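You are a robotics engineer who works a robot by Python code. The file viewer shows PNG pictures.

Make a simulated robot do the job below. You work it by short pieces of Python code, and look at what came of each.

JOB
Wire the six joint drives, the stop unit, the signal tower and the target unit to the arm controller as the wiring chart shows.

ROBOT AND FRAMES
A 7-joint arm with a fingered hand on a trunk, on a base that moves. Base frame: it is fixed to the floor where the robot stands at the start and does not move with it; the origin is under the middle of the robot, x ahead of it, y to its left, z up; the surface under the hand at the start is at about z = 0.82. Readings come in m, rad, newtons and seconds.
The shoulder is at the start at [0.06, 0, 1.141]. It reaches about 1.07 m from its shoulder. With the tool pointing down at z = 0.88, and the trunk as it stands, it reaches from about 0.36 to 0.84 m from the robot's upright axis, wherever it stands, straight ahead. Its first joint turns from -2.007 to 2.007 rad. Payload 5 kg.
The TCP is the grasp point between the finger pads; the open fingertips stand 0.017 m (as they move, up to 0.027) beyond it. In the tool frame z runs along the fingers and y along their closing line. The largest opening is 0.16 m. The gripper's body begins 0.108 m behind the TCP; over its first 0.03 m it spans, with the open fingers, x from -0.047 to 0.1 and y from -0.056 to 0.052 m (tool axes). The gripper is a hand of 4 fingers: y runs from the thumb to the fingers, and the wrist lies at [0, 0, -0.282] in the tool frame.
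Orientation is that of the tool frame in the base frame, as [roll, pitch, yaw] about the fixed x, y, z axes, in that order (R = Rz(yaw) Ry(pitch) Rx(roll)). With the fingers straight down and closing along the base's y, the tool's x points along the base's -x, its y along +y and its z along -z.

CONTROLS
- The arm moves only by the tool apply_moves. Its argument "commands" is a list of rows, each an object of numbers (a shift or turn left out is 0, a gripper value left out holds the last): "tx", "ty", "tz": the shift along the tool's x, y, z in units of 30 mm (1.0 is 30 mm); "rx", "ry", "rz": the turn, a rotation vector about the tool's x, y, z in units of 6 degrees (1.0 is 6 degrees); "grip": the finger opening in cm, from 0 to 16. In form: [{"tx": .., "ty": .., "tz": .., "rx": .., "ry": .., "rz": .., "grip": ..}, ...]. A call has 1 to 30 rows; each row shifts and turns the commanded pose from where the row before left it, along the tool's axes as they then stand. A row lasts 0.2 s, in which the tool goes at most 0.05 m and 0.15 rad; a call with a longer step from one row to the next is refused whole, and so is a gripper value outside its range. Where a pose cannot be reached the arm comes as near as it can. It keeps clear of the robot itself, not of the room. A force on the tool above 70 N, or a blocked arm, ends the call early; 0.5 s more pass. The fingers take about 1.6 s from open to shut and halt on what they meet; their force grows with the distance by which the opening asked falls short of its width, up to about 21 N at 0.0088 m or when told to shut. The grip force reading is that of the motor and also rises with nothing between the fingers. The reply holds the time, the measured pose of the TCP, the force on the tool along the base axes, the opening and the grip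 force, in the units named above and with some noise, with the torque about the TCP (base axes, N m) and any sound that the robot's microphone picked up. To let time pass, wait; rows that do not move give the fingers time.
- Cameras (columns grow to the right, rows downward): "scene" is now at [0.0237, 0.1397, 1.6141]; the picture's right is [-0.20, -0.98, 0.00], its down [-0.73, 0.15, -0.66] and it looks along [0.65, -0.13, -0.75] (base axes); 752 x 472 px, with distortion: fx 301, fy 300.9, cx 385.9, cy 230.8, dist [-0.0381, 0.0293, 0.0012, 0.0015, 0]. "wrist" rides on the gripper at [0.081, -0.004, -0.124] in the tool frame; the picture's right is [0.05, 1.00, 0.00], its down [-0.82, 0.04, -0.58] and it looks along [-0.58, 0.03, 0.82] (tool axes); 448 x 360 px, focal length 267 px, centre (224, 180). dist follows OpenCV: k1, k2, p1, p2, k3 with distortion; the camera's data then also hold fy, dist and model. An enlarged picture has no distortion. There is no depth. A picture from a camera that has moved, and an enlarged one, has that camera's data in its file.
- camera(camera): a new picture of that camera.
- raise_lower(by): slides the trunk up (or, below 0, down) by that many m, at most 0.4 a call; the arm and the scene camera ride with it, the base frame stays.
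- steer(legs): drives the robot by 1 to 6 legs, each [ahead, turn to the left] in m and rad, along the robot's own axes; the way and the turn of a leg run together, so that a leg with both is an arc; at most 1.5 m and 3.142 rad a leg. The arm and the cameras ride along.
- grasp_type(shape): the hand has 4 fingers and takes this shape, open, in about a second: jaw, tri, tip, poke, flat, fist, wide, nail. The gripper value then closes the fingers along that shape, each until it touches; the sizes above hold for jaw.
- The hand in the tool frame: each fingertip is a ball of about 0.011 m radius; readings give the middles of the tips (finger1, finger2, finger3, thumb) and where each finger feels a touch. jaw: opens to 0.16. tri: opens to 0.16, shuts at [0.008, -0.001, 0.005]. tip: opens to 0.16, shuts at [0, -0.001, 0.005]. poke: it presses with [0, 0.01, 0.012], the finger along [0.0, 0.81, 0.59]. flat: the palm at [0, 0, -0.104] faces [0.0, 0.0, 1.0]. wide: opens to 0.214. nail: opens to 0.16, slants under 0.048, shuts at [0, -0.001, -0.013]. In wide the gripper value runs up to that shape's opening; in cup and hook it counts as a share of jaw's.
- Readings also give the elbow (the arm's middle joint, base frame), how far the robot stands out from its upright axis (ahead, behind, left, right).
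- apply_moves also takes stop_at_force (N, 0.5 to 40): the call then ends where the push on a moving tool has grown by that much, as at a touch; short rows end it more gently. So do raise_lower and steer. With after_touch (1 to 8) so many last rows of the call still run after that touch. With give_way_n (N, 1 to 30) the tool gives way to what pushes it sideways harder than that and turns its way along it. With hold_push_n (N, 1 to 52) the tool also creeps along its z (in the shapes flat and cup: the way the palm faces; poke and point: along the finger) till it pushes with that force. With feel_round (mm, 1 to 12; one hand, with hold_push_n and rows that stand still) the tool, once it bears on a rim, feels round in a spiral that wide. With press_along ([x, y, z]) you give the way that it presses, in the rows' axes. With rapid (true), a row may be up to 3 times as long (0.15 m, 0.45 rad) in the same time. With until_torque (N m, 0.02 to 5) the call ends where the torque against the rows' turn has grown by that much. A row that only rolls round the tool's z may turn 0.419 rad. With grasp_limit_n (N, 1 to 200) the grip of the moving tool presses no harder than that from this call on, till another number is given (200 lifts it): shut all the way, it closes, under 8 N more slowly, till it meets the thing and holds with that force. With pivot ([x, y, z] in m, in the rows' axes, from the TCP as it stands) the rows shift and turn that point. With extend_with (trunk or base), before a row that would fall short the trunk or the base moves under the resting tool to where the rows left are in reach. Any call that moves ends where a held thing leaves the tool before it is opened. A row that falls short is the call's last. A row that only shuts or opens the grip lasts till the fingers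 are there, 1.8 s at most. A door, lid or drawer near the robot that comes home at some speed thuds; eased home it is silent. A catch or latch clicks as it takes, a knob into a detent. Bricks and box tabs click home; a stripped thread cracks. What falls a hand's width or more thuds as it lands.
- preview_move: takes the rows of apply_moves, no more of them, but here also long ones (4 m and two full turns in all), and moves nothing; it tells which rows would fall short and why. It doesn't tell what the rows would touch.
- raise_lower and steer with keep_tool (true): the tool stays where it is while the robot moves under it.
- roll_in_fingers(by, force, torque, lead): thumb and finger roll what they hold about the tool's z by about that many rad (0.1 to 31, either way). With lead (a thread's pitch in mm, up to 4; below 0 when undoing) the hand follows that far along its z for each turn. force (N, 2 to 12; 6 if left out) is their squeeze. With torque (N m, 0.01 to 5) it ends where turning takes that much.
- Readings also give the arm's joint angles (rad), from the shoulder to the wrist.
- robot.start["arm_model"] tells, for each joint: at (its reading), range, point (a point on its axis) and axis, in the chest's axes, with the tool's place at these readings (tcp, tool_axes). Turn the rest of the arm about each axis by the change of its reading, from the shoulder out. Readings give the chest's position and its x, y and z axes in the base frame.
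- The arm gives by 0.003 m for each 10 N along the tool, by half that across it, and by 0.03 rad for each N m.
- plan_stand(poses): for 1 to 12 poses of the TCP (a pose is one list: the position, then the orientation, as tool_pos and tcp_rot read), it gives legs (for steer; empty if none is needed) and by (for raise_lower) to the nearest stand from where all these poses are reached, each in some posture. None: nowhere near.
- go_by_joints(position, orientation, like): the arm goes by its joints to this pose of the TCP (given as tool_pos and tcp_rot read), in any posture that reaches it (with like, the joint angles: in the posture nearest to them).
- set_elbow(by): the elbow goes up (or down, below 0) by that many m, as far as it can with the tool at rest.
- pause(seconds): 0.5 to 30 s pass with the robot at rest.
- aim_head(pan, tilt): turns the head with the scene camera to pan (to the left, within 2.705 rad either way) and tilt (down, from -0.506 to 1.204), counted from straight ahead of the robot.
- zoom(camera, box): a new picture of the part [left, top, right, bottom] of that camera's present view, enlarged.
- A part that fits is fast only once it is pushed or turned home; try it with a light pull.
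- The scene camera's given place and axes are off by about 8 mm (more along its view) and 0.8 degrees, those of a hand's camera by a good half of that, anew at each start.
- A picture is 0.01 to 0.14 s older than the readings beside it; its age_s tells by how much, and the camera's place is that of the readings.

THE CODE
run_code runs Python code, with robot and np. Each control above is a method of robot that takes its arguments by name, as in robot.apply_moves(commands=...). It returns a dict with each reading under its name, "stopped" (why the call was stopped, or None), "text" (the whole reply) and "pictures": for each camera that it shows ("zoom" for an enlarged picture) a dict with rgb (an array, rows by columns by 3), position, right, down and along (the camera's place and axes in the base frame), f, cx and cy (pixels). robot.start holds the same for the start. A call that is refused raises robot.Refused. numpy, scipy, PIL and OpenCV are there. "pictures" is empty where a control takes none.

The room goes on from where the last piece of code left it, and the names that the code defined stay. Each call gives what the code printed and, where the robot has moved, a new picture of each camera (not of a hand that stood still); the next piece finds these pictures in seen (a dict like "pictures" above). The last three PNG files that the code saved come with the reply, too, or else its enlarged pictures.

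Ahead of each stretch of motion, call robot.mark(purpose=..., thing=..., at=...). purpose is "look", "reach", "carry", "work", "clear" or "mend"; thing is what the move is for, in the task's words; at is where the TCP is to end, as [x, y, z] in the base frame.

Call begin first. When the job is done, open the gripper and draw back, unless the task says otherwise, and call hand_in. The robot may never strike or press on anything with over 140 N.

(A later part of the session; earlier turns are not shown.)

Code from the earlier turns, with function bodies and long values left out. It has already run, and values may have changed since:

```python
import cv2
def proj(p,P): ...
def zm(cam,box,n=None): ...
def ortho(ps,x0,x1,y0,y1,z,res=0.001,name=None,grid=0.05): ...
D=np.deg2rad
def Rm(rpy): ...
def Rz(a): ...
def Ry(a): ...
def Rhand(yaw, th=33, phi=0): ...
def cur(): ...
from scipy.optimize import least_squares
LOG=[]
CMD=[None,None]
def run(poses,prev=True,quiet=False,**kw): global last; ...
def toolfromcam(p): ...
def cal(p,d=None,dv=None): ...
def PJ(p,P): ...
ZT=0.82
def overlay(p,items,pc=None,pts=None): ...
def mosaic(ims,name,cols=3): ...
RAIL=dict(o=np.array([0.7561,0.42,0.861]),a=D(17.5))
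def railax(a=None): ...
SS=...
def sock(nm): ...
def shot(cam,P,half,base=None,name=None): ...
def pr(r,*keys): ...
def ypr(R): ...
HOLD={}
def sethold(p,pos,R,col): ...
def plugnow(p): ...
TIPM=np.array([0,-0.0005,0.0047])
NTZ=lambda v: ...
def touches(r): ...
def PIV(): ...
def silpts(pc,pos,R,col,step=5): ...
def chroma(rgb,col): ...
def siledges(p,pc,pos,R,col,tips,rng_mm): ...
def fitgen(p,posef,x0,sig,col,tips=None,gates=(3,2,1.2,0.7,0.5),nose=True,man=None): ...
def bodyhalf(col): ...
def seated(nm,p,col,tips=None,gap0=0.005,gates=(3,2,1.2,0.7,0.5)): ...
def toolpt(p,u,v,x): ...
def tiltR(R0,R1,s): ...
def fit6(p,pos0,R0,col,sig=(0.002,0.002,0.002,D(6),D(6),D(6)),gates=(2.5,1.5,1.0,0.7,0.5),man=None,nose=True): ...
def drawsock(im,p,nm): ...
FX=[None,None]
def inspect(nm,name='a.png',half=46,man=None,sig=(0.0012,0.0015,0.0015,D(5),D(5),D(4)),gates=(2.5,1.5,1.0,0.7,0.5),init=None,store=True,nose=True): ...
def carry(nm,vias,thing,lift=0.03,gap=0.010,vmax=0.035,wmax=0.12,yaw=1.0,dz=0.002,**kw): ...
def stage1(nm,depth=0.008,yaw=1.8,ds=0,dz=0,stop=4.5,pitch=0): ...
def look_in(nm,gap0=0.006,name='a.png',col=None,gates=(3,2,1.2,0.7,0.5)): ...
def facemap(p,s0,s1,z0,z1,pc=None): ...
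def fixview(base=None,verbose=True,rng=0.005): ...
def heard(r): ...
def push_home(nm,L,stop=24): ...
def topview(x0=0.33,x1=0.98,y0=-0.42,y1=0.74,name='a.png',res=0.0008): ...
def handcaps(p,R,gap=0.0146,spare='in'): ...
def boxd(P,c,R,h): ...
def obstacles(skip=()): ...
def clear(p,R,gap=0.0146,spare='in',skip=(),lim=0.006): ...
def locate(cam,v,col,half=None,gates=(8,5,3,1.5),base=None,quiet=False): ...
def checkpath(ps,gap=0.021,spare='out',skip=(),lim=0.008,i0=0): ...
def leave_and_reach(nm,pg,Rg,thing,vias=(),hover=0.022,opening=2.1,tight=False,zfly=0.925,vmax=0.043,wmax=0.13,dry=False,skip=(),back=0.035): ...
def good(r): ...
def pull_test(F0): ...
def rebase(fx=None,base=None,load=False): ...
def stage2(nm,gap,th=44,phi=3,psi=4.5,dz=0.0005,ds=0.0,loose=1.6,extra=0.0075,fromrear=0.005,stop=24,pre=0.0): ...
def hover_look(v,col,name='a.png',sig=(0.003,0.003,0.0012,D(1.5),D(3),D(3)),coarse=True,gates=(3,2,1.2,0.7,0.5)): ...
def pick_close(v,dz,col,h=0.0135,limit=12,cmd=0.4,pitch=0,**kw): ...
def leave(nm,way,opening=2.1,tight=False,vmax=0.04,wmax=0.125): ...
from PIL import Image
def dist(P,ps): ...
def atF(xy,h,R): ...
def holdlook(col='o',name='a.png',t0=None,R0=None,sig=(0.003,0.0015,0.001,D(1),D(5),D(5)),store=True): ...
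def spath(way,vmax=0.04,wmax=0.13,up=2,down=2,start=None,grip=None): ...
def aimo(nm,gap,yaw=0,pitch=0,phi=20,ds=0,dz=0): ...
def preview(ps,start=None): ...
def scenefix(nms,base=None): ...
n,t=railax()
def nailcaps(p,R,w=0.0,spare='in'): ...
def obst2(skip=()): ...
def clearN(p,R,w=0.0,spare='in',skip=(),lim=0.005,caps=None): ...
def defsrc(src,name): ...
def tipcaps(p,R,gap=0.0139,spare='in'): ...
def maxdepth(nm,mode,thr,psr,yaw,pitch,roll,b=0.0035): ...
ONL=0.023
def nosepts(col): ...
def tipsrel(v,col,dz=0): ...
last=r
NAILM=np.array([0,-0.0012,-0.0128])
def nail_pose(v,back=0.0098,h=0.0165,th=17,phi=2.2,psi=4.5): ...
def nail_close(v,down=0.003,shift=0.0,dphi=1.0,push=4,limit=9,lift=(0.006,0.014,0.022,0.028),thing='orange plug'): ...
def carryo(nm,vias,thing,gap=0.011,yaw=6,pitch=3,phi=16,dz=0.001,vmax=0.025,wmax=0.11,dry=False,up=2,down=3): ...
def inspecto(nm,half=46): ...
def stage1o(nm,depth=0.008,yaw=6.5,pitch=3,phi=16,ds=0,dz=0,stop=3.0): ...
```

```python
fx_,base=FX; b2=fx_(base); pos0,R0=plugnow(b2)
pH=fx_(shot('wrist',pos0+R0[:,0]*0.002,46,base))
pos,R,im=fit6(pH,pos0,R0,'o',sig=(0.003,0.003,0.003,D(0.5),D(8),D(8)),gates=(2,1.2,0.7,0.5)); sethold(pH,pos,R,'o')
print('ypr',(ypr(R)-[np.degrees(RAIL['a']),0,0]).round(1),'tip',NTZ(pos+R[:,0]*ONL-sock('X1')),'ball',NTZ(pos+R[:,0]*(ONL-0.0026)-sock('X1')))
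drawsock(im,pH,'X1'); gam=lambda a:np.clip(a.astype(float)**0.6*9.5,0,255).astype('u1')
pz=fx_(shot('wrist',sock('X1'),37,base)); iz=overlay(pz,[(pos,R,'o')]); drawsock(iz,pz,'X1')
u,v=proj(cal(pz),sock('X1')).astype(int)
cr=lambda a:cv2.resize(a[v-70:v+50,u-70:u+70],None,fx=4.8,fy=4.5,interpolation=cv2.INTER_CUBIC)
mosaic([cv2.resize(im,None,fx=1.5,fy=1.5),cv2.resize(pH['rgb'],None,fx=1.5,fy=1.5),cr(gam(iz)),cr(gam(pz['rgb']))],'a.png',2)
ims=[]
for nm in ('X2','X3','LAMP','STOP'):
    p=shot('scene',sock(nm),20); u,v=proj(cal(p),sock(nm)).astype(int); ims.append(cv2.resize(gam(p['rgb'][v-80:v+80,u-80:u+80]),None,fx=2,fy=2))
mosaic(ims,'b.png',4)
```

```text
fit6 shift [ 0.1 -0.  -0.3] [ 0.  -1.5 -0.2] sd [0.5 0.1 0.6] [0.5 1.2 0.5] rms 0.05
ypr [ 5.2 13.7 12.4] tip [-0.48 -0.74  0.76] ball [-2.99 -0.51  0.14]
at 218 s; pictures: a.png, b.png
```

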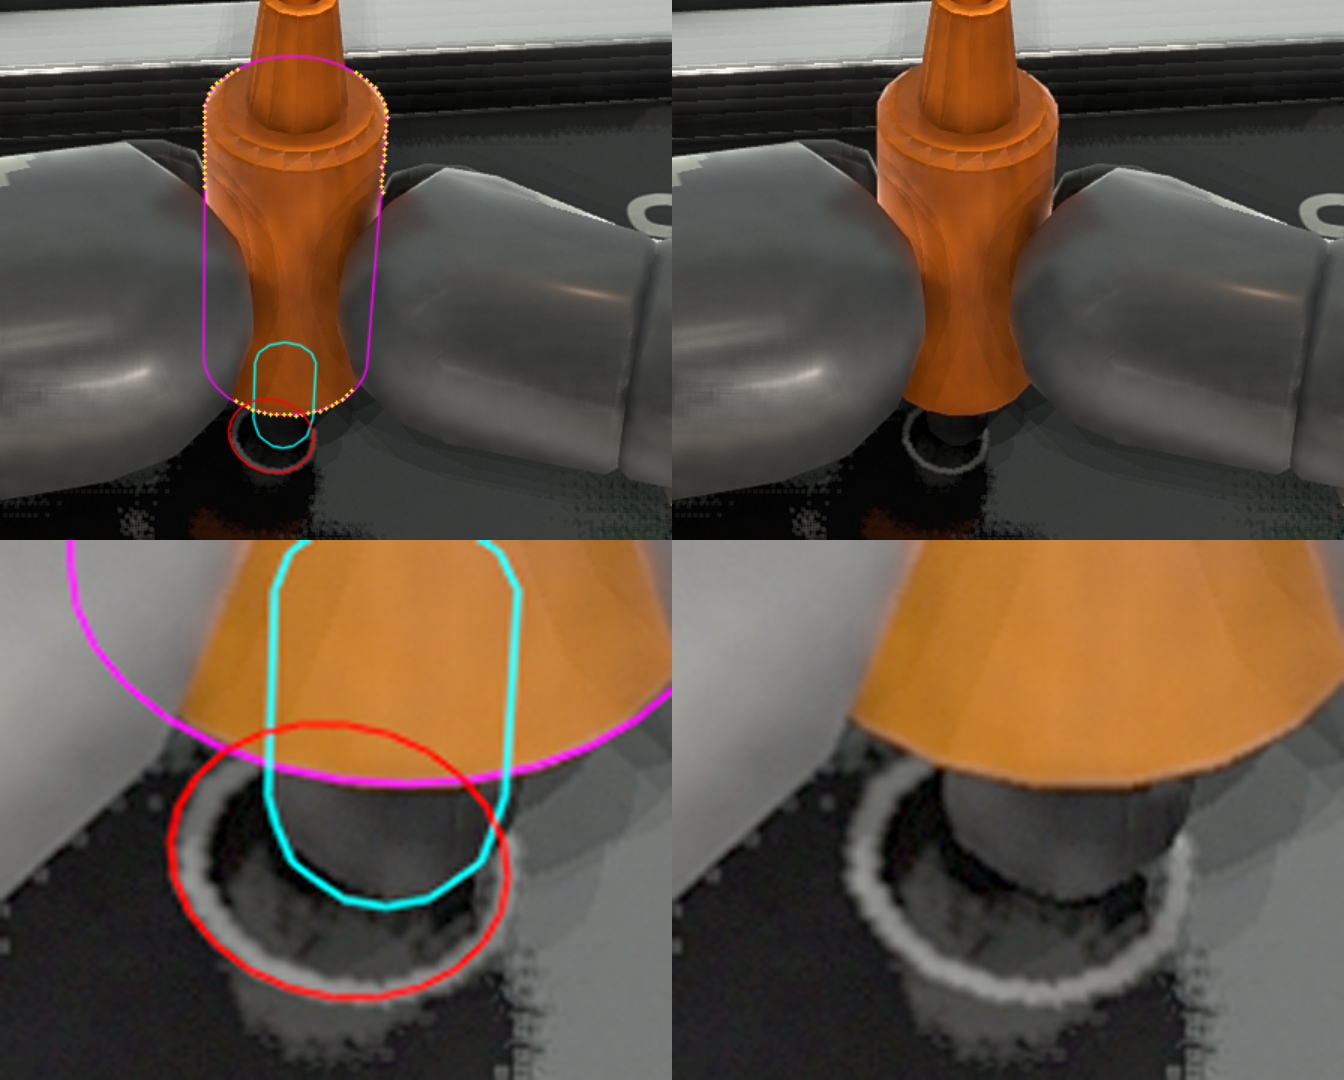

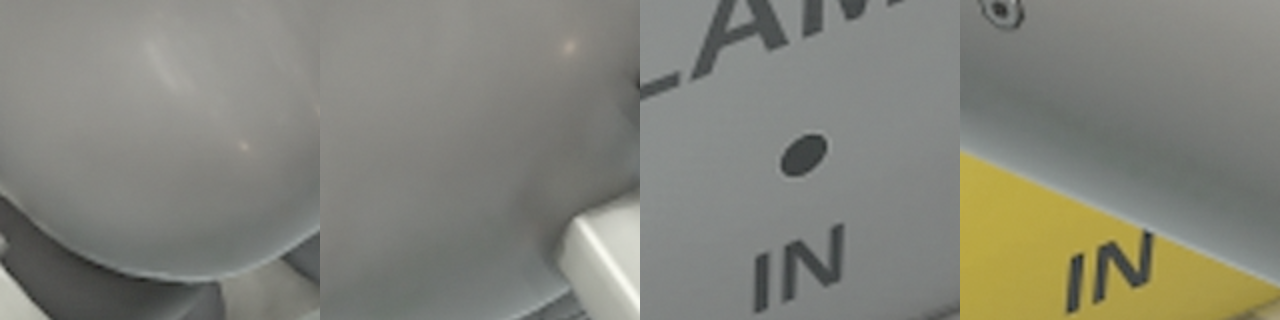

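```python
for i,r in enumerate(LOG):
    p=np.array(r['tool_pos']); R=Rm(r['tcp_rot']); c=p+R@TIPM; k=min(SS,key=lambda nm:np.linalg.norm(sock(nm)-c)); d=NTZ(c-sock(k))
    if abs(d[1])<8 and abs(d[2])<14 and d[0]>-62:
        print(i,r['clock'],k,d.round(1),'F',(NTZ(np.array(r['contact_force']))/1000).round(1),'w',r['gripper_width'],'g',r['grip_force'],heard(r),(r['stopped'] or '')[:18])
```

```text
11 30.3 BUS [-45.8   1.    4.2] F [-0.5  0.  -0.6] w 0.0105 g 5.2 [] 
12 31.7 BUS [-37.    4.2   6.2] F [-0.5  0.4  0.4] w 0.0111 g 5.0 [] 
13 33.7 BUS [-27.    5.2   6.6] F [-0.7 -1.   0.6] w 0.011 g 12.1 [] stopped in row 8: 
14 35.6 BUS [-25.8   3.9   5.9] F [-2.3  0.5  0.2] w 0.0106 g 6.9 [] 
15 38.1 BUS [-15.1   2.2  11.3] F [-5.1 -2.1 10.3] w 0.0076 g 10.0 [] 
16 40.3 BUS [-44.1   5.4  -4.8] F [-1.2 -0.1  0.6] w 0.0211 g 0.1 [] 
17 43.4 BUS [-29.4   2.4  -2.2] F [-3.7  0.6 -1.7] w 0.0074 g 0.0 [] 
18 45.6 BUS [-26.4   2.6  -1.5] F [-2.4  0.6  0.7] w 0.0051 g 21.0 [] 
19 47.4 BUS [-19.8   3.5  -1.7] F [-14.1   2.    0.5] w 0.0055 g 21.0 ['heard: snap'] 
20 48.5 BUS [-21.3   3.2  -0.9] F [2.3 1.3 1. ] w 0.0052 g 20.8 [] 
21 49.4 BUS [-21.6   3.2  -1. ] F [ 5.2 -0.1  0.9] w 0.0051 g 21.4 [] 
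22 51.8 BUS [-31.1   2.   10.7] F [-0.8  0.1  0.7] w 0.0228 g 0.1 [] 
25 61.3 J1IN [-45.9  -0.    5.7] F [ 0.3 -0.6 -0.3] w 0.0106 g 5.5 [] 
26 63.4 J1IN [-27.4   3.2   7.6] F [ 2.7 -0.5  0.5] w 0.0104 g 9.9 [] stopped in row 7: 
27 66.2 J1IN [-29.4   2.6  -2. ] F [1.7 0.2 0.7] w 0.0117 g 21.3 [] 
28 67.8 J1IN [-21.6   3.2  -0.1] F [-14.8   1.4   2.3] w 0.0119 g 20.8 ['heard: snap'] 
29 68.6 J1IN [-23.4   2.    0.1] F [ 1.9 -1.1  0.8] w 0.0116 g 21.2 [] 
30 70.5 J1IN [-30.7   3.3   9.9] F [-0.   0.1 -0.7] w 0.0197 g 0.0 [] 
33 80.1 J1OUT [-41.8   0.5   6.4] F [0.5 0.6 1.1] w 0.011 g 5.1 [] 
34 82.6 J1OUT [-28.2   2.5   5.5] F [ 0.7 -0.9  0.4] w 0.0099 g 9.5 [] stopped in row 7: 
35 85.4 J1OUT [-29.2   2.5   0.9] F [1.4 0.3 0.6] w 0.011 g 21.0 [] 
36 86.7 J1OUT [-22.4   3.6   0.3] F [-15.7   1.9   2.8] w 0.0115 g 21.0 ['heard: snap'] 
37 87.6 J1OUT [-22.3   3.3  -0.1] F [5.1 0.1 2.3] w 0.0116 g 20.6 [] 
38 89.8 J1OUT [-32.4   2.8  11.1] F [-0.9  0.2 -0.2] w 0.0149 g 0.1 [] 
41 101.1 J2IN [-43.4  -1.8   9.7] F [ 0.2 -0.   0.3] w 0.0097 g 5.8 [] 
42 103.0 J2IN [-26.4   0.3   6.4] F [-4.2  0.9  1.1] w 0.0101 g 12.2 [] 
43 106.3 J2IN [-25.9   1.9  -3.6] F [0.6 0.3 0. ] w 0.0087 g 20.7 [] 
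44 108.0 J2IN [-19.8   1.3  -2.8] F [-15.    3.7   1.1] w 0.009 g 20.7 ['heard: snap'] 
45 109.0 J2IN [-20.6   2.2  -2.5] F [ 3.1 -1.1  0.2] w 0.0089 g 20.9 [] 
46 110.9 J2IN [-29.6   1.4   9.8] F [ 0.6  0.9 -0.4] w 0.0208 g 0.1 [] 
49 117.9 J6IN [-44.8   1.2   5. ] F [-0.2  0.4  0.3] w 0.0109 g 5.5 [] 
50 119.8 J6IN [-25.8   1.6   5.5] F [-2.9 -0.8  0.2] w 0.0106 g 11.9 [] 
51 121.5 J6IN [-16.8   0.1   5.6] F [-15.6   2.7   1.2] w 0.0112 g 17.4 ['heard: snap'] 
52 122.8 J6IN [-18.1   2.1   5.2] F [ 2.2 -1.9 -0.2] w 0.0105 g 15.8 [] 
56 130.2 J5OUT [-43.6  -2.1   9.2] F [-0.3 -0.3 -0.1] w 0.0105 g 5.6 [] 
57 132.1 J5OUT [-24.8  -2.9   5.7] F [-4.5  0.8  0.4] w 0.0113 g 11.8 [] 
58 135.3 J5OUT [-24.7   0.2  -0.9] F [ 1.   0.3 -0.2] w 0.0126 g 20.8 [] 
59 136.7 J5OUT [-16.9  -0.8  -0.2] F [-13.5   2.9   0.7] w 0.0123 g 21.1 ['heard: snap'] 
60 137.6 J5OUT [-17.7   0.6  -0.4] F [ 2.4 -1.2  0.9] w 0.0121 g 21.1 [] 
77 195.2 X1 [-52.7   2.3  -8.1] F [-0.1 -0.6 -0.3] w 0.0053 g 9.5 [] 
87 215.5 X1 [-37.5  -0.  -10.2] F [0.1 0.7 0.5] w 0.0065 g 4.0 [] 
88 217.7 X1 [-23.3   0.9 -11.2] F [-0.2 -0.3 -0.6] w 0.0043 g 8.4 [] stopped in row 8:
at 218 s; pictures: none, as the robot has not moved
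```

```python
rebase(); p0,R0=CMD[0].copy(),CMD[1].copy()
def plugpose_tool(C,yaw,pitch,phi,frac=0.0):
    # tool pose that puts the point 'frac' m ahead of the plug's middle at C
    a=(Rz(D(yaw))@Ry(-D(pitch)))[:,0]; ax=HOLD['R'][:,0]
    s=least_squares(lambda x:Rhand(x[0],x[1],phi)@ax-a,[yaw,0.]); R=Rhand(s.x[0],s.x[1],phi)
    return np.array(C)-R@(HOLD['t']+ax*frac),R
ph,Rh=plugpose_tool([0.703,-0.105,ZT+0.028],52,2,13,-0.009)
ps=spath([(p0-n*0.018+[0,0,0.001],R0),(p0-n*0.055+t*0.04+[0,0,0.006],tiltR(R0,Rh,0.25)),(ph+[0.012,0.045,0.012],tiltR(R0,Rh,0.85)),(ph,Rh)],vmax=0.026,wmax=0.1,up=3,down=3)
print(len(ps),[clearN(q[0],q[1],lim=0.003) for q in ps[:6]])
robot.mark(purpose='mend',thing='orange plug, to rest on its cord for a deeper pinch',at=[float(x) for x in ph])
r=run(ps,quiet=True); pr(r)
holdlook('o',name='b.png',sig=(0.002,0.0015,0.002,D(1),D(5),D(4)))
Zs=[cal(zm('wrist',[u,v,u+150,v+120])) for u in (0,100,200,298) for v in (0,100,200)]
ortho(Zs,0.58,0.80,-0.24,0.04,ZT+0.002,0.00025,'a.png',0.02)
```

```text
13 [[], [], [], [], [], []]
clock: 220.8 | tool_pos: [0.7043, -0.097, 0.8516] | tcp_rot: [2.911, 0.127, -2.25] | contact_force: [0.1, -0.3, -1.0] | torque: [0.04, -0.02, 0.01] | gripper_width: 0.0043 | grip_force: 4.0 | fingertips: [[0.0297, 0.1, 0.0021], [-0.0005, 0.0125, -0.0108], [-0.0305, 0.1002, 0.0022], [-0.0003, -0.0178, -0.014]] | touch: [-, [0.0026, 0.0053, -0.0022], -, [0.0027, -0.0094, -0.0015]] | joint angles: [1.033, 1.461, 1.407, 1.534, -1.691, 1.674, -2.546] | 
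fit6 shift [ 0.3  0.6 -0.3] [ 0.   0.8 -0.5] sd [0.5 0.1 0.6] [1.  1.1 0.5] rms 0.06
plug in tool mm [-2.5 -2.2 -0.3] axis [-0.994 -0.018  0.108] tips in plug frame [array([-3.4, 14.1, 11. ]), array([ -3.4, -16.4,  12.5])]
at 221 s; pictures: scene, wrist, b.png, a.png
```

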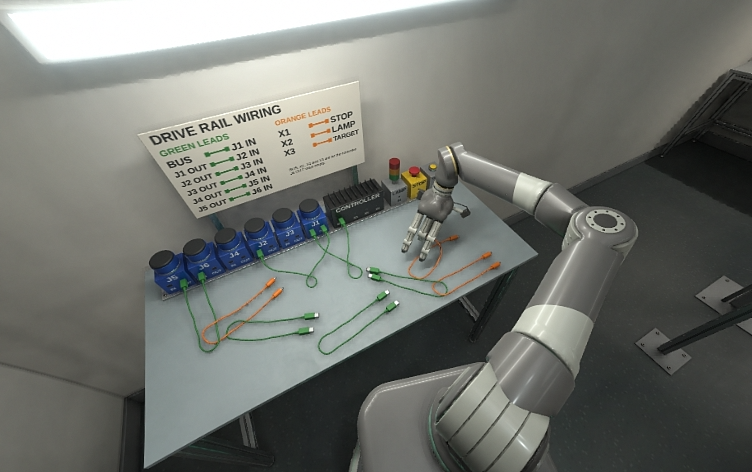

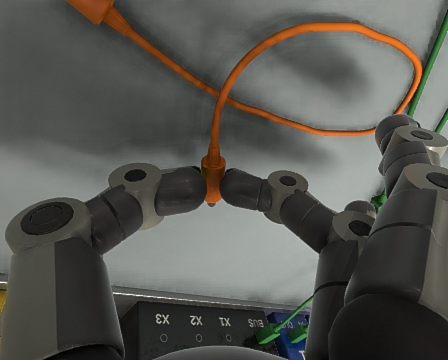

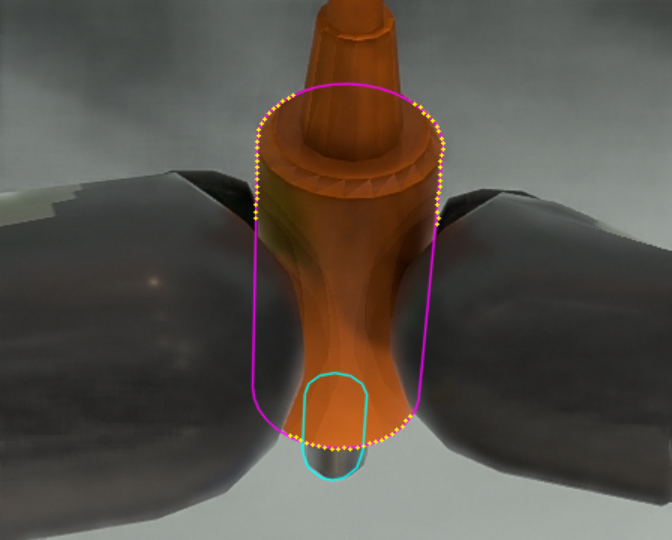

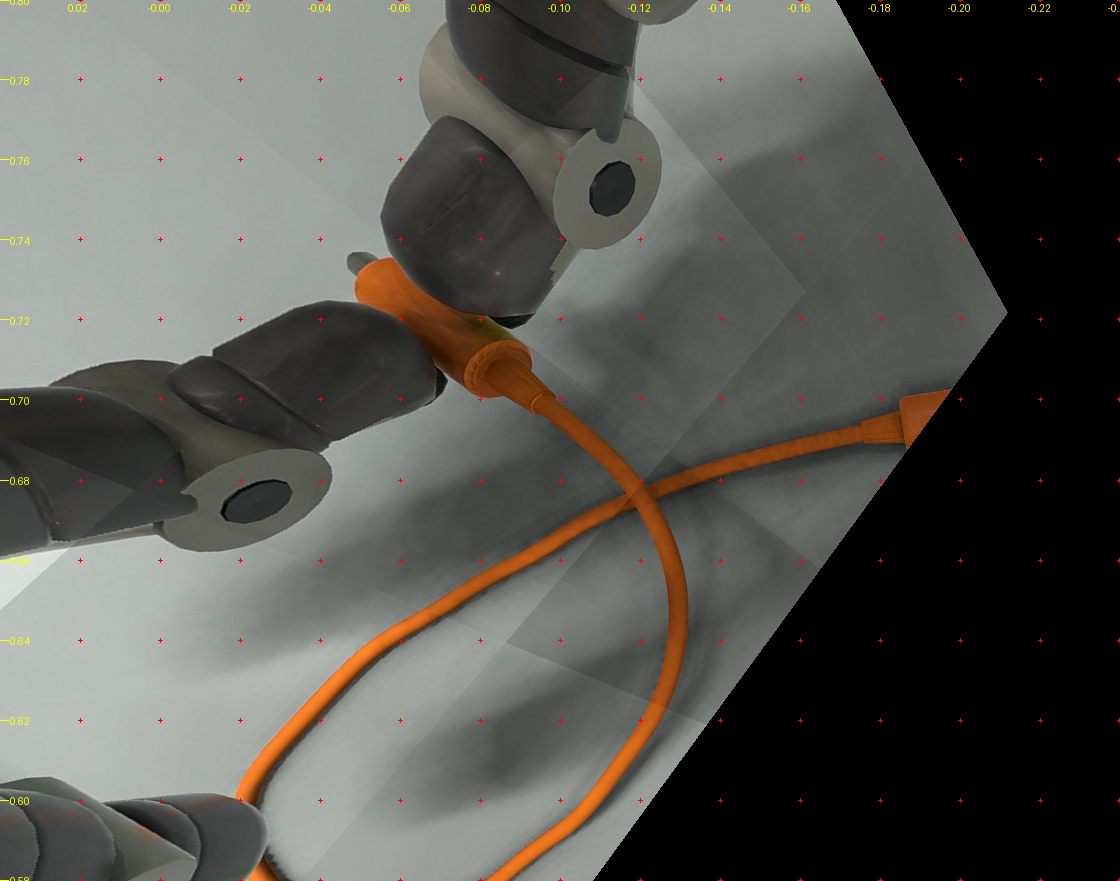

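```python
rebase(); p0,R0=CMD[0].copy(),CMD[1].copy()
ph,Rh=plugpose_tool([0.684,-0.132,ZT+0.024],-40,0,13,-0.009)
ps=spath([(ph,Rh)],vmax=0.02,wmax=0.135,up=2,down=2); print(len(ps))
robot.mark(purpose='mend',thing='orange plug, to rest on its cord for a deeper pinch',at=[float(x) for x in ph])
r=run(ps,quiet=True); pr(r)
holdlook('o',name='b.png',sig=(0.002,0.0015,0.002,D(1),D(5),D(4)))
Zs=[cal(zm('wrist',[u,v,u+150,v+120])) for u in (0,100,200,298) for v in (0,100,200)]
ortho(Zs,0.58,0.78,-0.26,0.02,ZT+0.002,0.00025,'a.png',0.02)
pos,R=plugnow(robot.camera(camera='wrist')['pictures']['wrist']); print(pos-R[:,0]*0.009,ypr(R))
```

```text
14
clock: 224.1 | tool_pos: [0.6918, -0.1353, 0.8443] | tcp_rot: [2.914, 0.116, 2.441] | contact_force: [0.6, -0.8, -0.1] | torque: [-0.01, -0.01, 0.02] | gripper_width: 0.0043 | grip_force: 4.1 | fingertips: [[0.0298, 0.0954, 0.0044], [-0.0005, 0.0125, -0.0108], [-0.03, 0.0952, 0.0052], [-0.0003, -0.0178, -0.014]] | touch: [-, [-0.0001, 0.0057, -0.0027], -, [0.0015, -0.009, -0.0008]] | joint angles: [1.288, 1.564, 1.503, 1.915, -2.079, 1.492, -0.681] | 
fit6 shift [-0.2 -0.1 -0. ] [-0.  -0.2  0.3] sd [0.5 0.1 0.6] [1.  1.1 0.5] rms 0.06
plug in tool mm [-2.3 -2.3 -0.3] axis [-0.994 -0.012  0.105] tips in plug frame [array([-3.1, 14.2, 11. ]), array([ -3.2, -16.2,  12.5])]
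[ 0.6836 -0.1337  0.8469] [-39.3834   0.7932   9.5425]
at 224 s; pictures: scene, wrist, b.png, a.png
```

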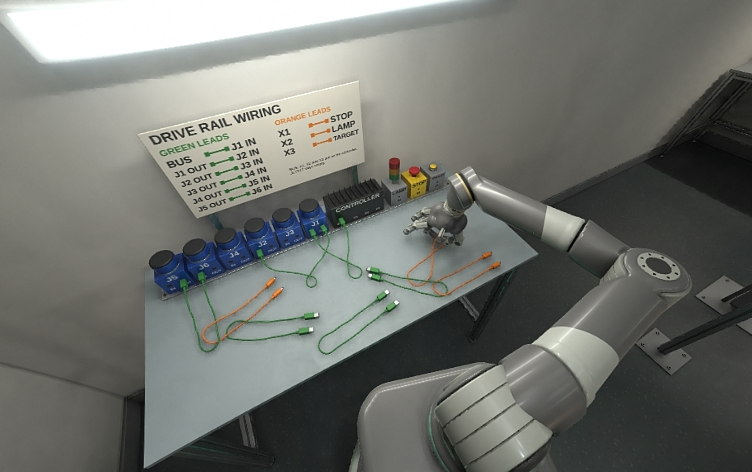

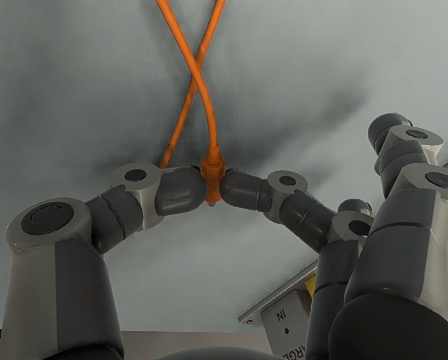

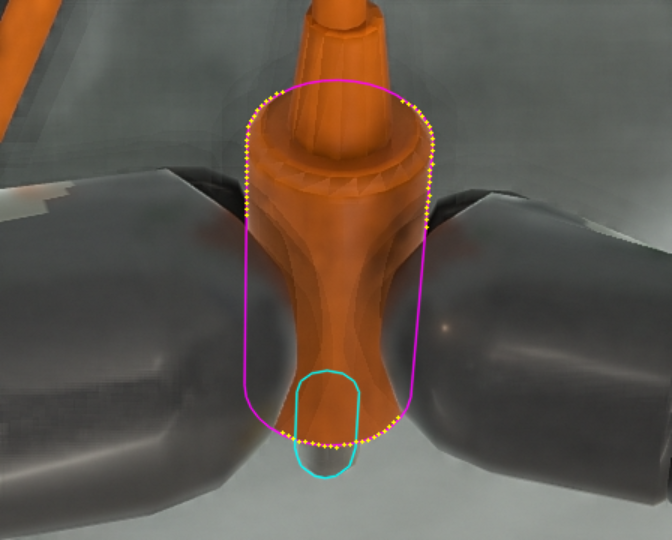

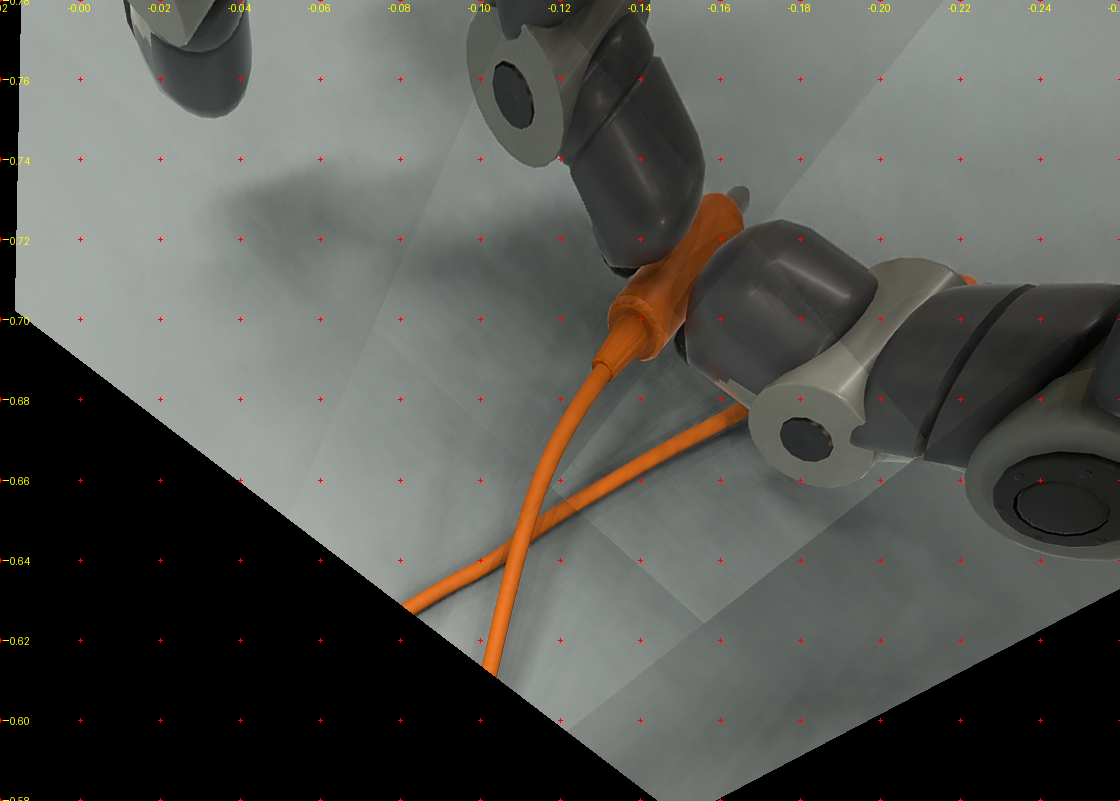

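```python
rebase(); p0,R0=CMD[0].copy(),CMD[1].copy()
ph,Rh=plugpose_tool([0.667,-0.146,ZT+0.015],-28,-1,13,-0.009)
ps=spath([(ph,Rh)],vmax=0.008,wmax=0.07,up=1,down=2); print(len(ps))
robot.mark(purpose='mend',thing='orange plug, to rest on its cord for a deeper pinch',at=[float(x) for x in ph])
r=run(ps,quiet=True); pr(r)
holdlook('o',name='b.png',sig=(0.002,0.0015,0.002,D(1),D(5),D(4)))
def plugtop(name='a.png',z=None,half=0.06,pose=None):
    b=robot.camera(camera='wrist')['pictures']['wrist']; pos,R=pose or plugnow(b); z=ZT+0.002 if z is None else z
    Zs=[cal(zm('wrist',[u,v,u+120,v+96])) for u in (110,218) for v in (20,100,180)]
    res=0.00012; N=int(2*half/res); a=np.arctan2(R[1,0],R[0,0]); ex=np.array([np.cos(a),np.sin(a),0]); ey=np.array([-np.sin(a),np.cos(a),0])
    g=(np.arange(N)-N/2)*res; P=np.array([pos[0],pos[1],z])-g[:,None,None]*ex-g[None,:,None]*ey; out=np.zeros((N,N,3),'u1')
    for q in Zs:
        uv=PJ(q,P.reshape(-1,3)).reshape(N,N,2).astype('f4')-0.5; m=(uv[...,0]>0)&(uv[...,0]<q['rgb'].shape[1]-1)&(uv[...,1]>0)&(uv[...,1]<q['rgb'].shape[0]-1)
        out[m]=cv2.remap(q['rgb'],uv[...,0],uv[...,1],cv2.INTER_LINEAR)[m]
    out=np.clip(out.astype(float)**0.8*3.3,0,255).astype('u1'); c=N//2; k=lambda v:int(v/res)
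    cv2.rectangle(out,(c-k(0.00695),c-k(0.01375)),(c+k(0.00695),c+k(0.01375)),(255,0,255),1)
    for i in range(-5,6):
        for j in range(-5,6): cv2.drawMarker(out,(c+k(0.01*i),c+k(0.01*j)),(255,0,0),cv2.MARKER_CROSS,6)
    Image.fromarray(out).save(name); print('plug',pos,ypr(R))
plugtop()
```

```text
5
clock: 225.6 | tool_pos: [0.6755, -0.147, 0.8358] | tcp_rot: [2.917, 0.084, 2.638] | contact_force: [-0.7, -0.1, -0.8] | torque: [-0.05, 0.02, -0.02] | gripper_width: 0.0043 | grip_force: 3.8 | fingertips: [[0.03, 0.0959, 0.004], [-0.0005, 0.0125, -0.0108], [-0.0299, 0.097, 0.0039], [-0.0003, -0.0178, -0.014]] | touch: [-, [-0.0005, 0.005, -0.0016], -, [0.0012, -0.0097, -0.002]] | joint angles: [1.323, 1.567, 1.482, 1.885, -1.986, 1.484, -0.951] | 
fit6 shift [-0.6  0.1  0.7] [-0.   1.   0.2] sd [0.6 0.1 0.7] [1.  1.3 0.5] rms 0.10
plug in tool mm [-1.7 -2.2 -1.1] axis [-0.992 -0.009  0.122] tips in plug frame [array([-2.6, 14.1, 10.3]), array([ -2.9, -16.3,  11.7])]
plug [ 0.6761 -0.149   0.8368] [-27.7653  -2.0796   9.55  ]
at 226 s; pictures: scene, wrist, b.png, a.png
```

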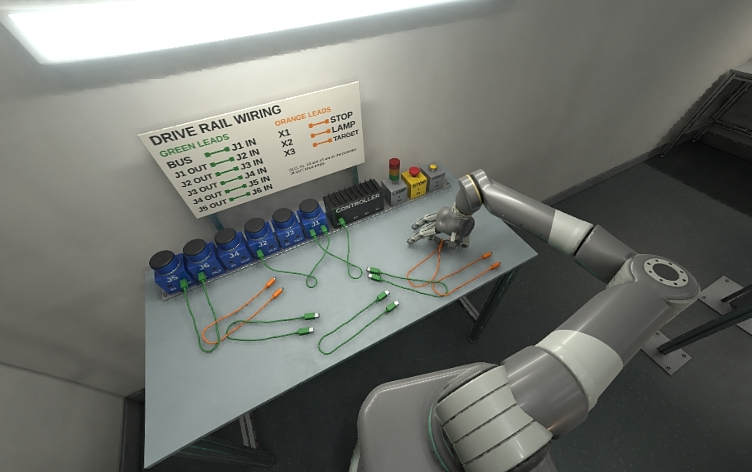

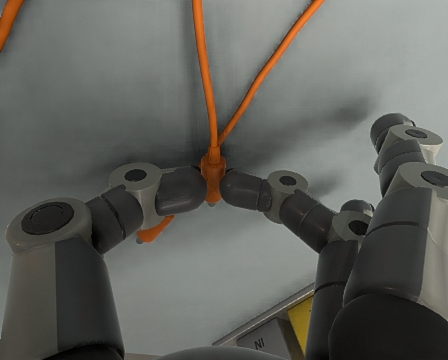

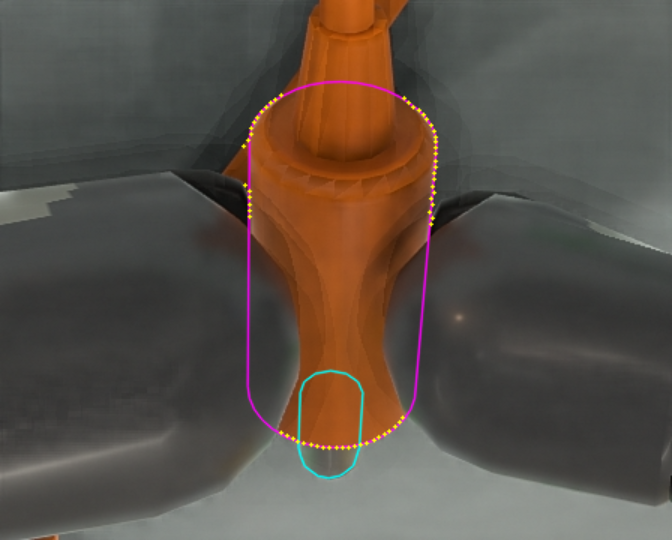

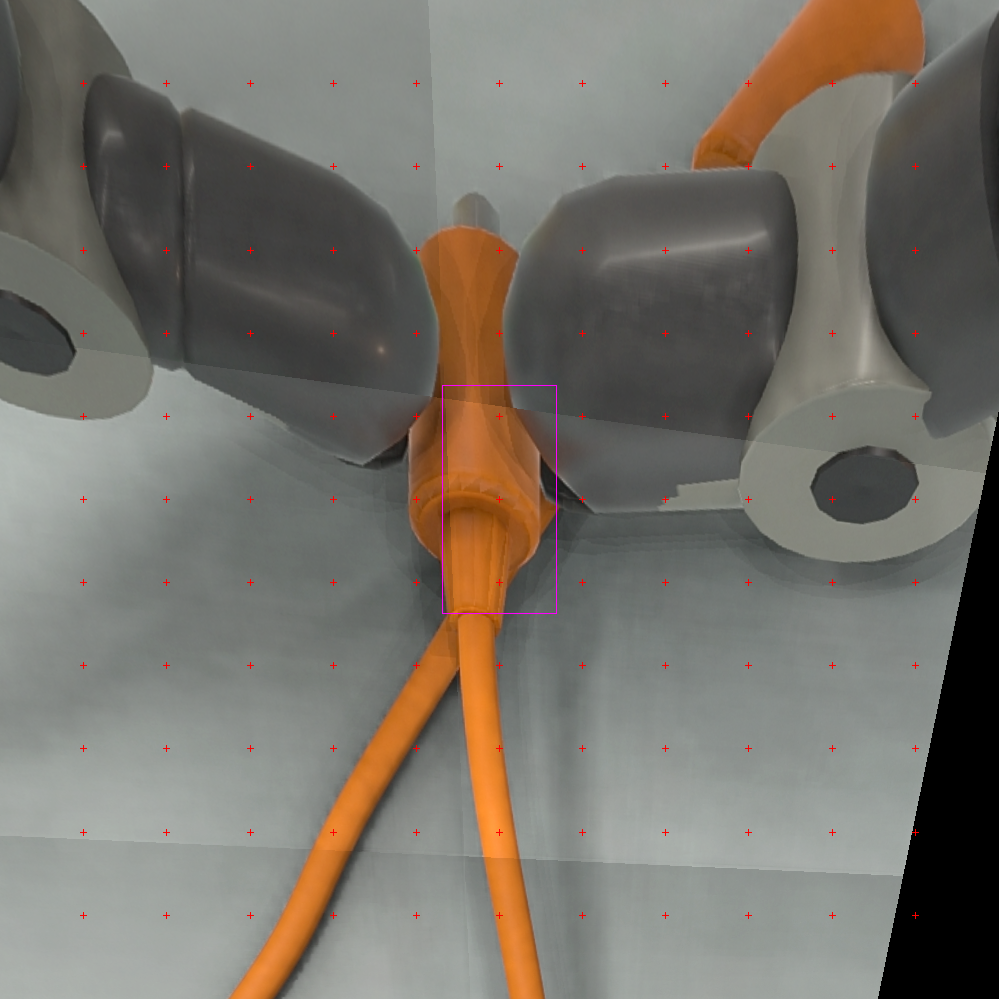

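```python
rebase(); b=robot.camera(camera='wrist')['pictures']['wrist']; pos,R=plugnow(b); CMD[0],CMD[1]=toolfromcam(b)
yw=np.arctan2(R[1,0],R[0,0]); d=np.array([np.cos(yw),np.sin(yw),0]); Q=pos-R[:,0]*0.009-d*0.0015; Q[2]=ZT+0.0108
pd,Rd=plugpose_tool(Q,np.degrees(yw),-6,12,-0.009); p0,R0=CMD[0].copy(),CMD[1].copy()
vC=np.array([*(Q+d*0.009)[:2],yw]); pg,Rg=nail_pose(vC,back=0.0095,h=0.0172,th=20,phi=2.6,psi=3)
c0=pd+Rd@NAILM; c1=pg+Rg@NAILM; print(c0-[0,0,ZT],c1-[0,0,ZT])
ps=[((p0+pd)/2,tiltR(R0,Rd,0.5)),(pd,Rd),(pd,Rd),(pd,Rd,2.1)]
for s in (0.08,0.22,0.42,0.64,0.85,1.0):
    Rr=tiltR(Rd,Rg,s); ps.append((c0+(c1-c0)*s-Rr@NAILM,Rr,2.1))
robot.mark(purpose='mend',thing='orange plug, rested on its cord for a deeper pinch',at=[float(x) for x in pg])
r=run(ps,quiet=True); pr(r)
def look6(pos0,R0,col='o',name='a.png',sig=(0.003,0.003,0.0015,D(0.5),D(5),D(8)),gates=(4,3,2,1.2,0.7,0.5)):
    b=robot.camera(camera='wrist')['pictures']['wrist']; pT,RT=toolfromcam(b); p=shot('wrist',pos0,50,b)
    pos,R,im=fit6(p,pos0,R0,col,sig=sig,gates=gates); Image.fromarray(cv2.resize(im,None,fx=1.5,fy=1.5)).save(name)
    print('plug',pos-[0,0,ZT],'ypr',ypr(R).round(1),'tips in plug frame',[(R.T@(pT+RT@np.array(t)-pos)*1000).round(1) for t in last['fingertips']]); return pos,R
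pos,R=look6(np.array([vC[0],vC[1],ZT+0.0091]),Rz(yw)@Ry(D(9)))
```

```text
[ 0.6723 -0.1487  0.0215] [ 0.6664 -0.1439  0.0172]
clock: 228.7 | tool_pos: [0.6719, -0.1445, 0.827] | tcp_rot: [3.092, 0.346, 2.706] | contact_force: [0.3, 1.1, 0.4] | torque: [0.02, 0.05, -0.01] | gripper_width: 0.0212 | grip_force: 0.0 | fingertips: [[0.0294, 0.1248, -0.0158], [-0.0002, 0.0215, -0.0122], [-0.0299, 0.122, -0.0128], [-0.0002, -0.0238, -0.0137]] | joint angles: [1.304, 1.466, 1.393, 2.101, -2.309, 1.435, -0.675] | 
fit6 shift [-0.3  2.6 -2.6] [-0.  -1.6 15.4] sd [0.8 0.1 0.4] [0.5 0.8 0.4] rms 0.09
plug [ 0.6754 -0.1457  0.0066] ypr [-12.2  -7.1   2.2] tips in plug frame [array([-13.6, 128.9,   1.3]), array([-6.6, 21.9,  8.2]), array([ 38.7, 114.7,  25.8]), array([-16.1, -22.4,   8. ])]
at 229 s; pictures: scene, wrist, a.png
```

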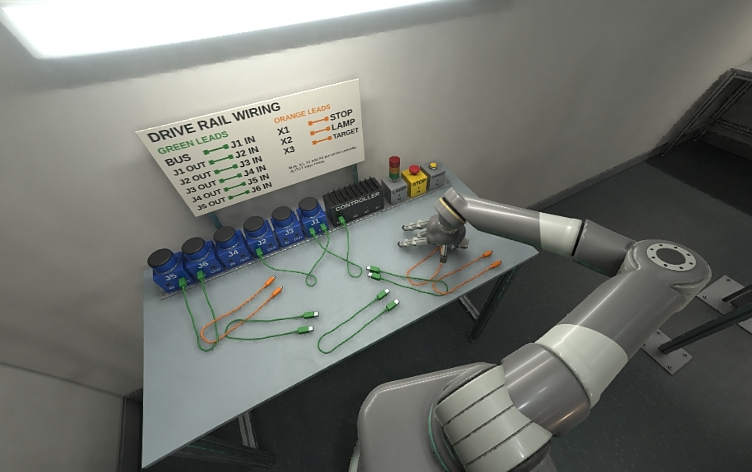

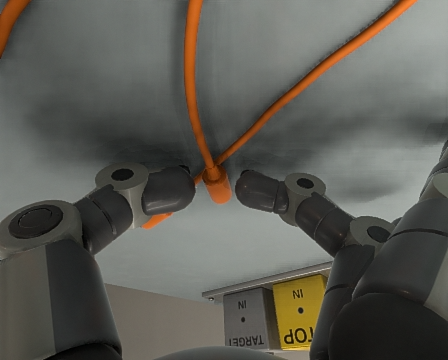

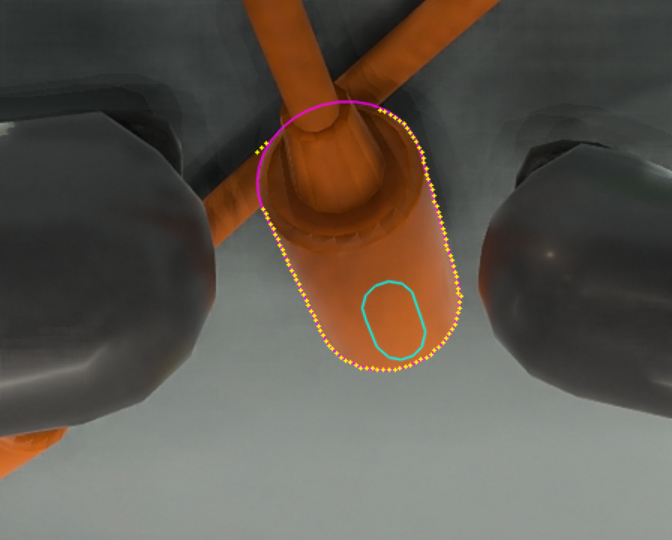

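```python
rebase(); p0,R0=CMD[0].copy(),CMD[1].copy(); yw=np.arctan2(R[1,0],R[0,0]); posC,RC=pos.copy(),R.copy()
Rg=Rhand(np.degrees(yw)+2,16.5,2.6); c1=pos-R[:,0]*0.0096+R[:,2]*0.0045; c0=p0+R0@NAILM; print(c0,c1)
ps=[]
for s,sz in ((0.3,0.0),(0.7,0.3),(1,0.7),(1,1),(1,1),(1,1)):
    Rr=tiltR(R0,Rg,s); c=c0+(c1-c0)*np.array([s,s,sz]); ps.append((c-Rr@NAILM,Rr))
robot.mark(purpose='mend',thing='orange plug, deeper pinch',at=[float(x) for x in ps[-1][0]])
r=run(ps[:3],quiet=True,prev=False)
r=run(ps[3:],hold_push_n=4,quiet=True,prev=False); pr(r)
pos,R=look6(posC,RC)
```

```text
[ 0.6651 -0.1441  0.8379] [ 0.6666 -0.144   0.8344]
clock: 230.8 | tool_pos: [0.673, -0.1423, 0.8211] | tcp_rot: [3.099, 0.29, 2.96] | contact_force: [-0.2, -1.0, 1.7] | mean force: [-0.55, -1.06, 2.66] | torque: [-0.03, 0.03, 0.01] | gripper_width: 0.0213 | grip_force: 0.1 | fingertips: [[0.0294, 0.1248, -0.0158], [-0.0002, 0.0215, -0.0122], [-0.0299, 0.122, -0.0128], [0.0002, -0.0236, -0.0137]] | touch: [-, -, -, [0.0083, -0.0159, -0.0019]] | joint angles: [1.311, 1.468, 1.386, 2.042, -2.168, 1.365, -0.991] | 
fit6 shift [0.5 1.  0.5] [-0.   0.3  0.8] sd [0.8 0.1 0.5] [0.5 0.8 0.3] rms 0.12
plug [ 0.6762 -0.1449  0.007 ] ypr [-11.4  -7.3   2.3] tips in plug frame [array([-41. , 125.2,  -7.1]), array([-9.1, 22.9,  2.5]), array([ 14.5, 124.4,  14.3]), array([ -8.7, -22.2,   4. ])]
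at 231 s; pictures: scene, wrist, a.png
```

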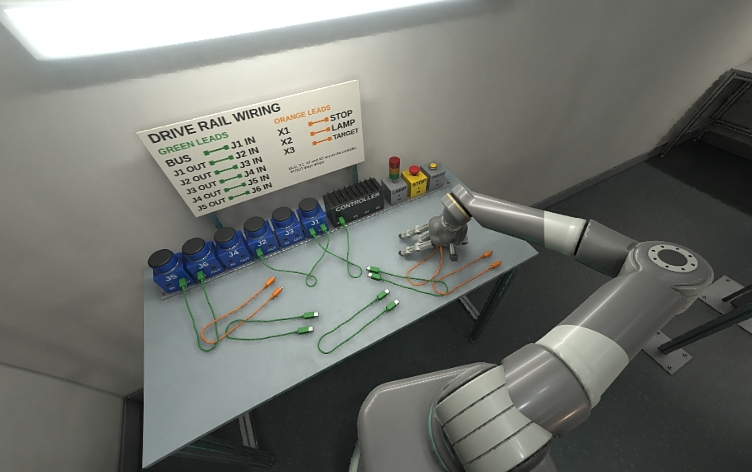

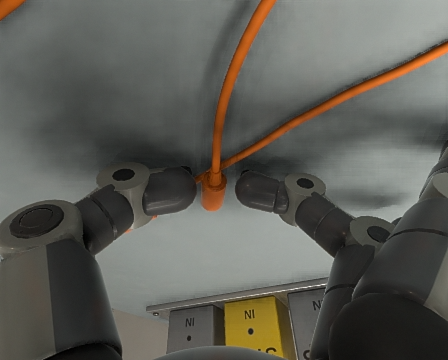

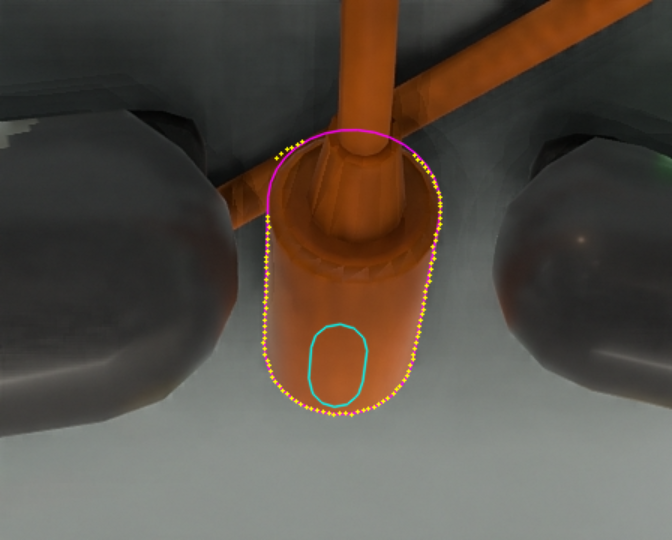

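```python
CMD[0]=cur()[0]; p0,R1=CMD[0].copy(),CMD[1].copy(); b=robot.camera(camera='wrist')['pictures']['wrist']; sethold(b,pos,R,'o')
robot.mark(purpose='carry',thing='orange plug to X1',at=[float(x) for x in p0+[0,0,0.028]])
r=run([(p0,R1,0.0)]+[(p0+[0,0,z],R1) for z in (0.006,0.014,0.022,0.028)],grasp_limit_n=200,quiet=True,prev=False); pr(r)
holdlook('o',name='b.png',sig=(0.002,0.002,0.002,D(0.5),D(5),D(4)))
```

```text
clock: 233.0 | tool_pos: [0.6728, -0.1428, 0.8486] | tcp_rot: [3.096, 0.285, 2.964] | contact_force: [0.0, 0.0, -0.5] | torque: [0.03, 0.0, 0.0] | gripper_width: 0.0068 | grip_force: 9.5 | fingertips: [[0.0297, 0.0991, 0.0035], [-0.0001, 0.0127, -0.0106], [-0.03, 0.0991, 0.0032], [0.0003, -0.0181, -0.0138]] | touch: [-, [0.001, 0.006, -0.0105], -, [0.0015, -0.0077, -0.012]] | joint angles: [1.323, 1.433, 1.436, 2.047, -2.112, 1.389, -1.028] | 
fit6 shift [-0.   0.2  0.1] [0.  0.9 0.4] sd [1.4 0.1 0.8] [0.5 1.1 0.4] rms 0.03
plug in tool mm [-6.8 -1.5 -6.4] axis [-0.907 -0.025  0.421] tips in plug frame [array([-8.2, 14. ,  0.8]), array([ -9.2, -16.8,   3.8])]
at 233 s; pictures: scene, wrist, b.png
```

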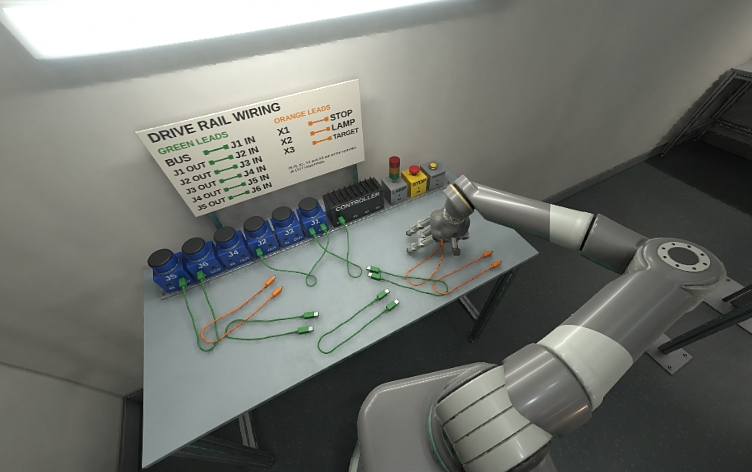

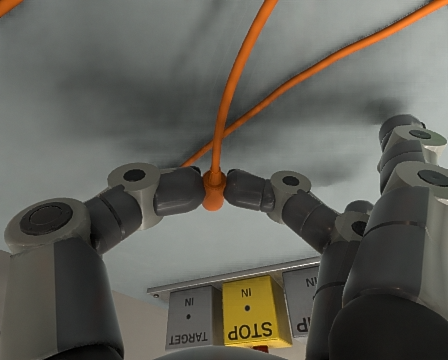

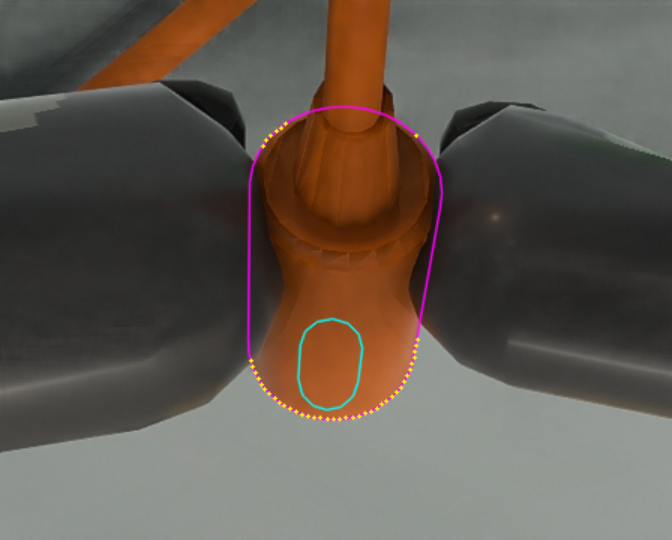

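```python
def maxd(nm,yaw,pitch,phi):
    why=''
    for d in np.arange(0.0095,-0.006,-0.0005):
        cl=clearN(*aimo(nm,-d,yaw,pitch,phi),lim=0.0)
        if not cl: return '%.1f%s'%(d*1000,why)
        why=cl[0][0][:2]+cl[0][1][-2:]
    return 'x'+why
for phi in (10,14,18,24,30,36,42,48): print(phi,[maxd('X1',yaw,0,phi) for yaw in (0,2,4,6,8)],[maxd('X1',yaw,3,phi) for yaw in (0,2,4,6)])
```

```text
10 ['xf3t5', '-2.5f3t5', '1.0f3t5', '4.0f3t6', '7.0f3t6'] ['-5.0f3t5', '-1.5f3t5', '2.0f3t5', '5.5f3t6']
14 ['-4.0f3t6', '-1.5f3t6', '1.0f3t6', '4.0f3t6', '6.5f3t6'] ['-2.5f3t5', '0.5f3t6', '3.0f3t6', '5.5f3t6']
18 ['-4.5f3t6', '-1.5f3t6', '1.0f3t6', '3.5f3t6', '6.0f3t6'] ['-2.5f3t6', '0.5f3t6', '3.0f3t6', '5.5f3t6']
24 ['xf3t6', '-3.0f3t6', '-0.5f3t6', '2.5f3t6', '5.0f3t6'] ['-3.5f3t6', '-0.5f3t6', '2.0f3t6', '4.5f3t6']
30 ['xf3t6', '-5.0f3t6', '-2.0f3t6', '0.5f3t6', '3.5f3t6'] ['-5.0f3t6', '-2.5f3t6', '0.5f3t6', '3.0f3t6']
36 ['xf3t6', 'xf3t6', '-4.5f3t6', '-1.5f3t6', '1.0f3t6'] ['xf3t6', '-4.0f3t6', '-1.5f3t6', '1.5f3t6']
42 ['xf3t6', 'xf3t6', '-4.5f3t6', '-2.0f3t6', '1.0f3t6'] ['xf3t6', '-4.5f3t6', '-1.5f3t6', '1.0f3t6']
48 ['-4.5f3ns', '-2.0f3ns', '0.5f3ns', '3.0f3ns', '5.0f3ns'] ['-1.0f3ns', '1.5f3ns', '4.0f3ns', '6.5f3ns']
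at 233 s; pictures: none, as the robot has not moved
```

```python
r=carryo('X1',[(np.array([0.715,-0.06,0.885]),0.35),(np.array([0.765,0.05,0.892]),0.85)],'orange plug',gap=0.006,yaw=6.5,pitch=2,phi=14,vmax=0.03,dz=0.0005)
pH,pos,R=inspecto('X1')
```

```text
13 rows; near {} | at depth 7.5: [('f3', 'unit5', 0.9), ('f3', 'unit6', -1.5), ('f3', 'fins', 4.8)]
clock: 236.1 | tool_pos: [0.8088, 0.1104, 0.8583] | tcp_rot: [2.896, 0.462, -2.807] | contact_force: [-0.8, -0.1, -1.2] | torque: [0.02, 0.02, -0.01] | gripper_width: 0.0072 | grip_force: 9.1 | fingertips: [[0.0305, 0.0936, 0.0051], [-0.0001, 0.0127, -0.0106], [-0.0306, 0.0948, 0.004], [0.0003, -0.0181, -0.0138]] | touch: [-, [0.0009, 0.0045, -0.0108], -, [0.0018, -0.0076, -0.0116]] | joint angles: [0.843, 1.625, 1.529, 1.682, -1.953, 1.192, -1.45] | 
fix: 17 labels 0 sockets ntz [-0.51 -2.49  1.5 ] deg [ 0.07 -0.01  0.06] rms [0.04 0.07] sock res []
fit6 shift [-0.2 -0.2  0.2] [-0.  -0.4  0.2] sd [1.2 0.1 0.6] [0.5 0.9 0.3] rms 0.03
ypr [ 6.4  2.5 13.2] tip-sock n,t,z [-5.63 -4.19  2.44]
tips in plug frame [array([-31. ,  94.4, -26.9]), array([-8. , 14.2,  0.7]), array([24.1, 97. , -0.6]), array([ -9. , -16.6,   3.7])] f3 to face -16.07
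hold [-6.7 -1.7 -6.7] [-0.91  -0.022  0.415]
at 236 s; pictures: scene, wrist, a.png
```

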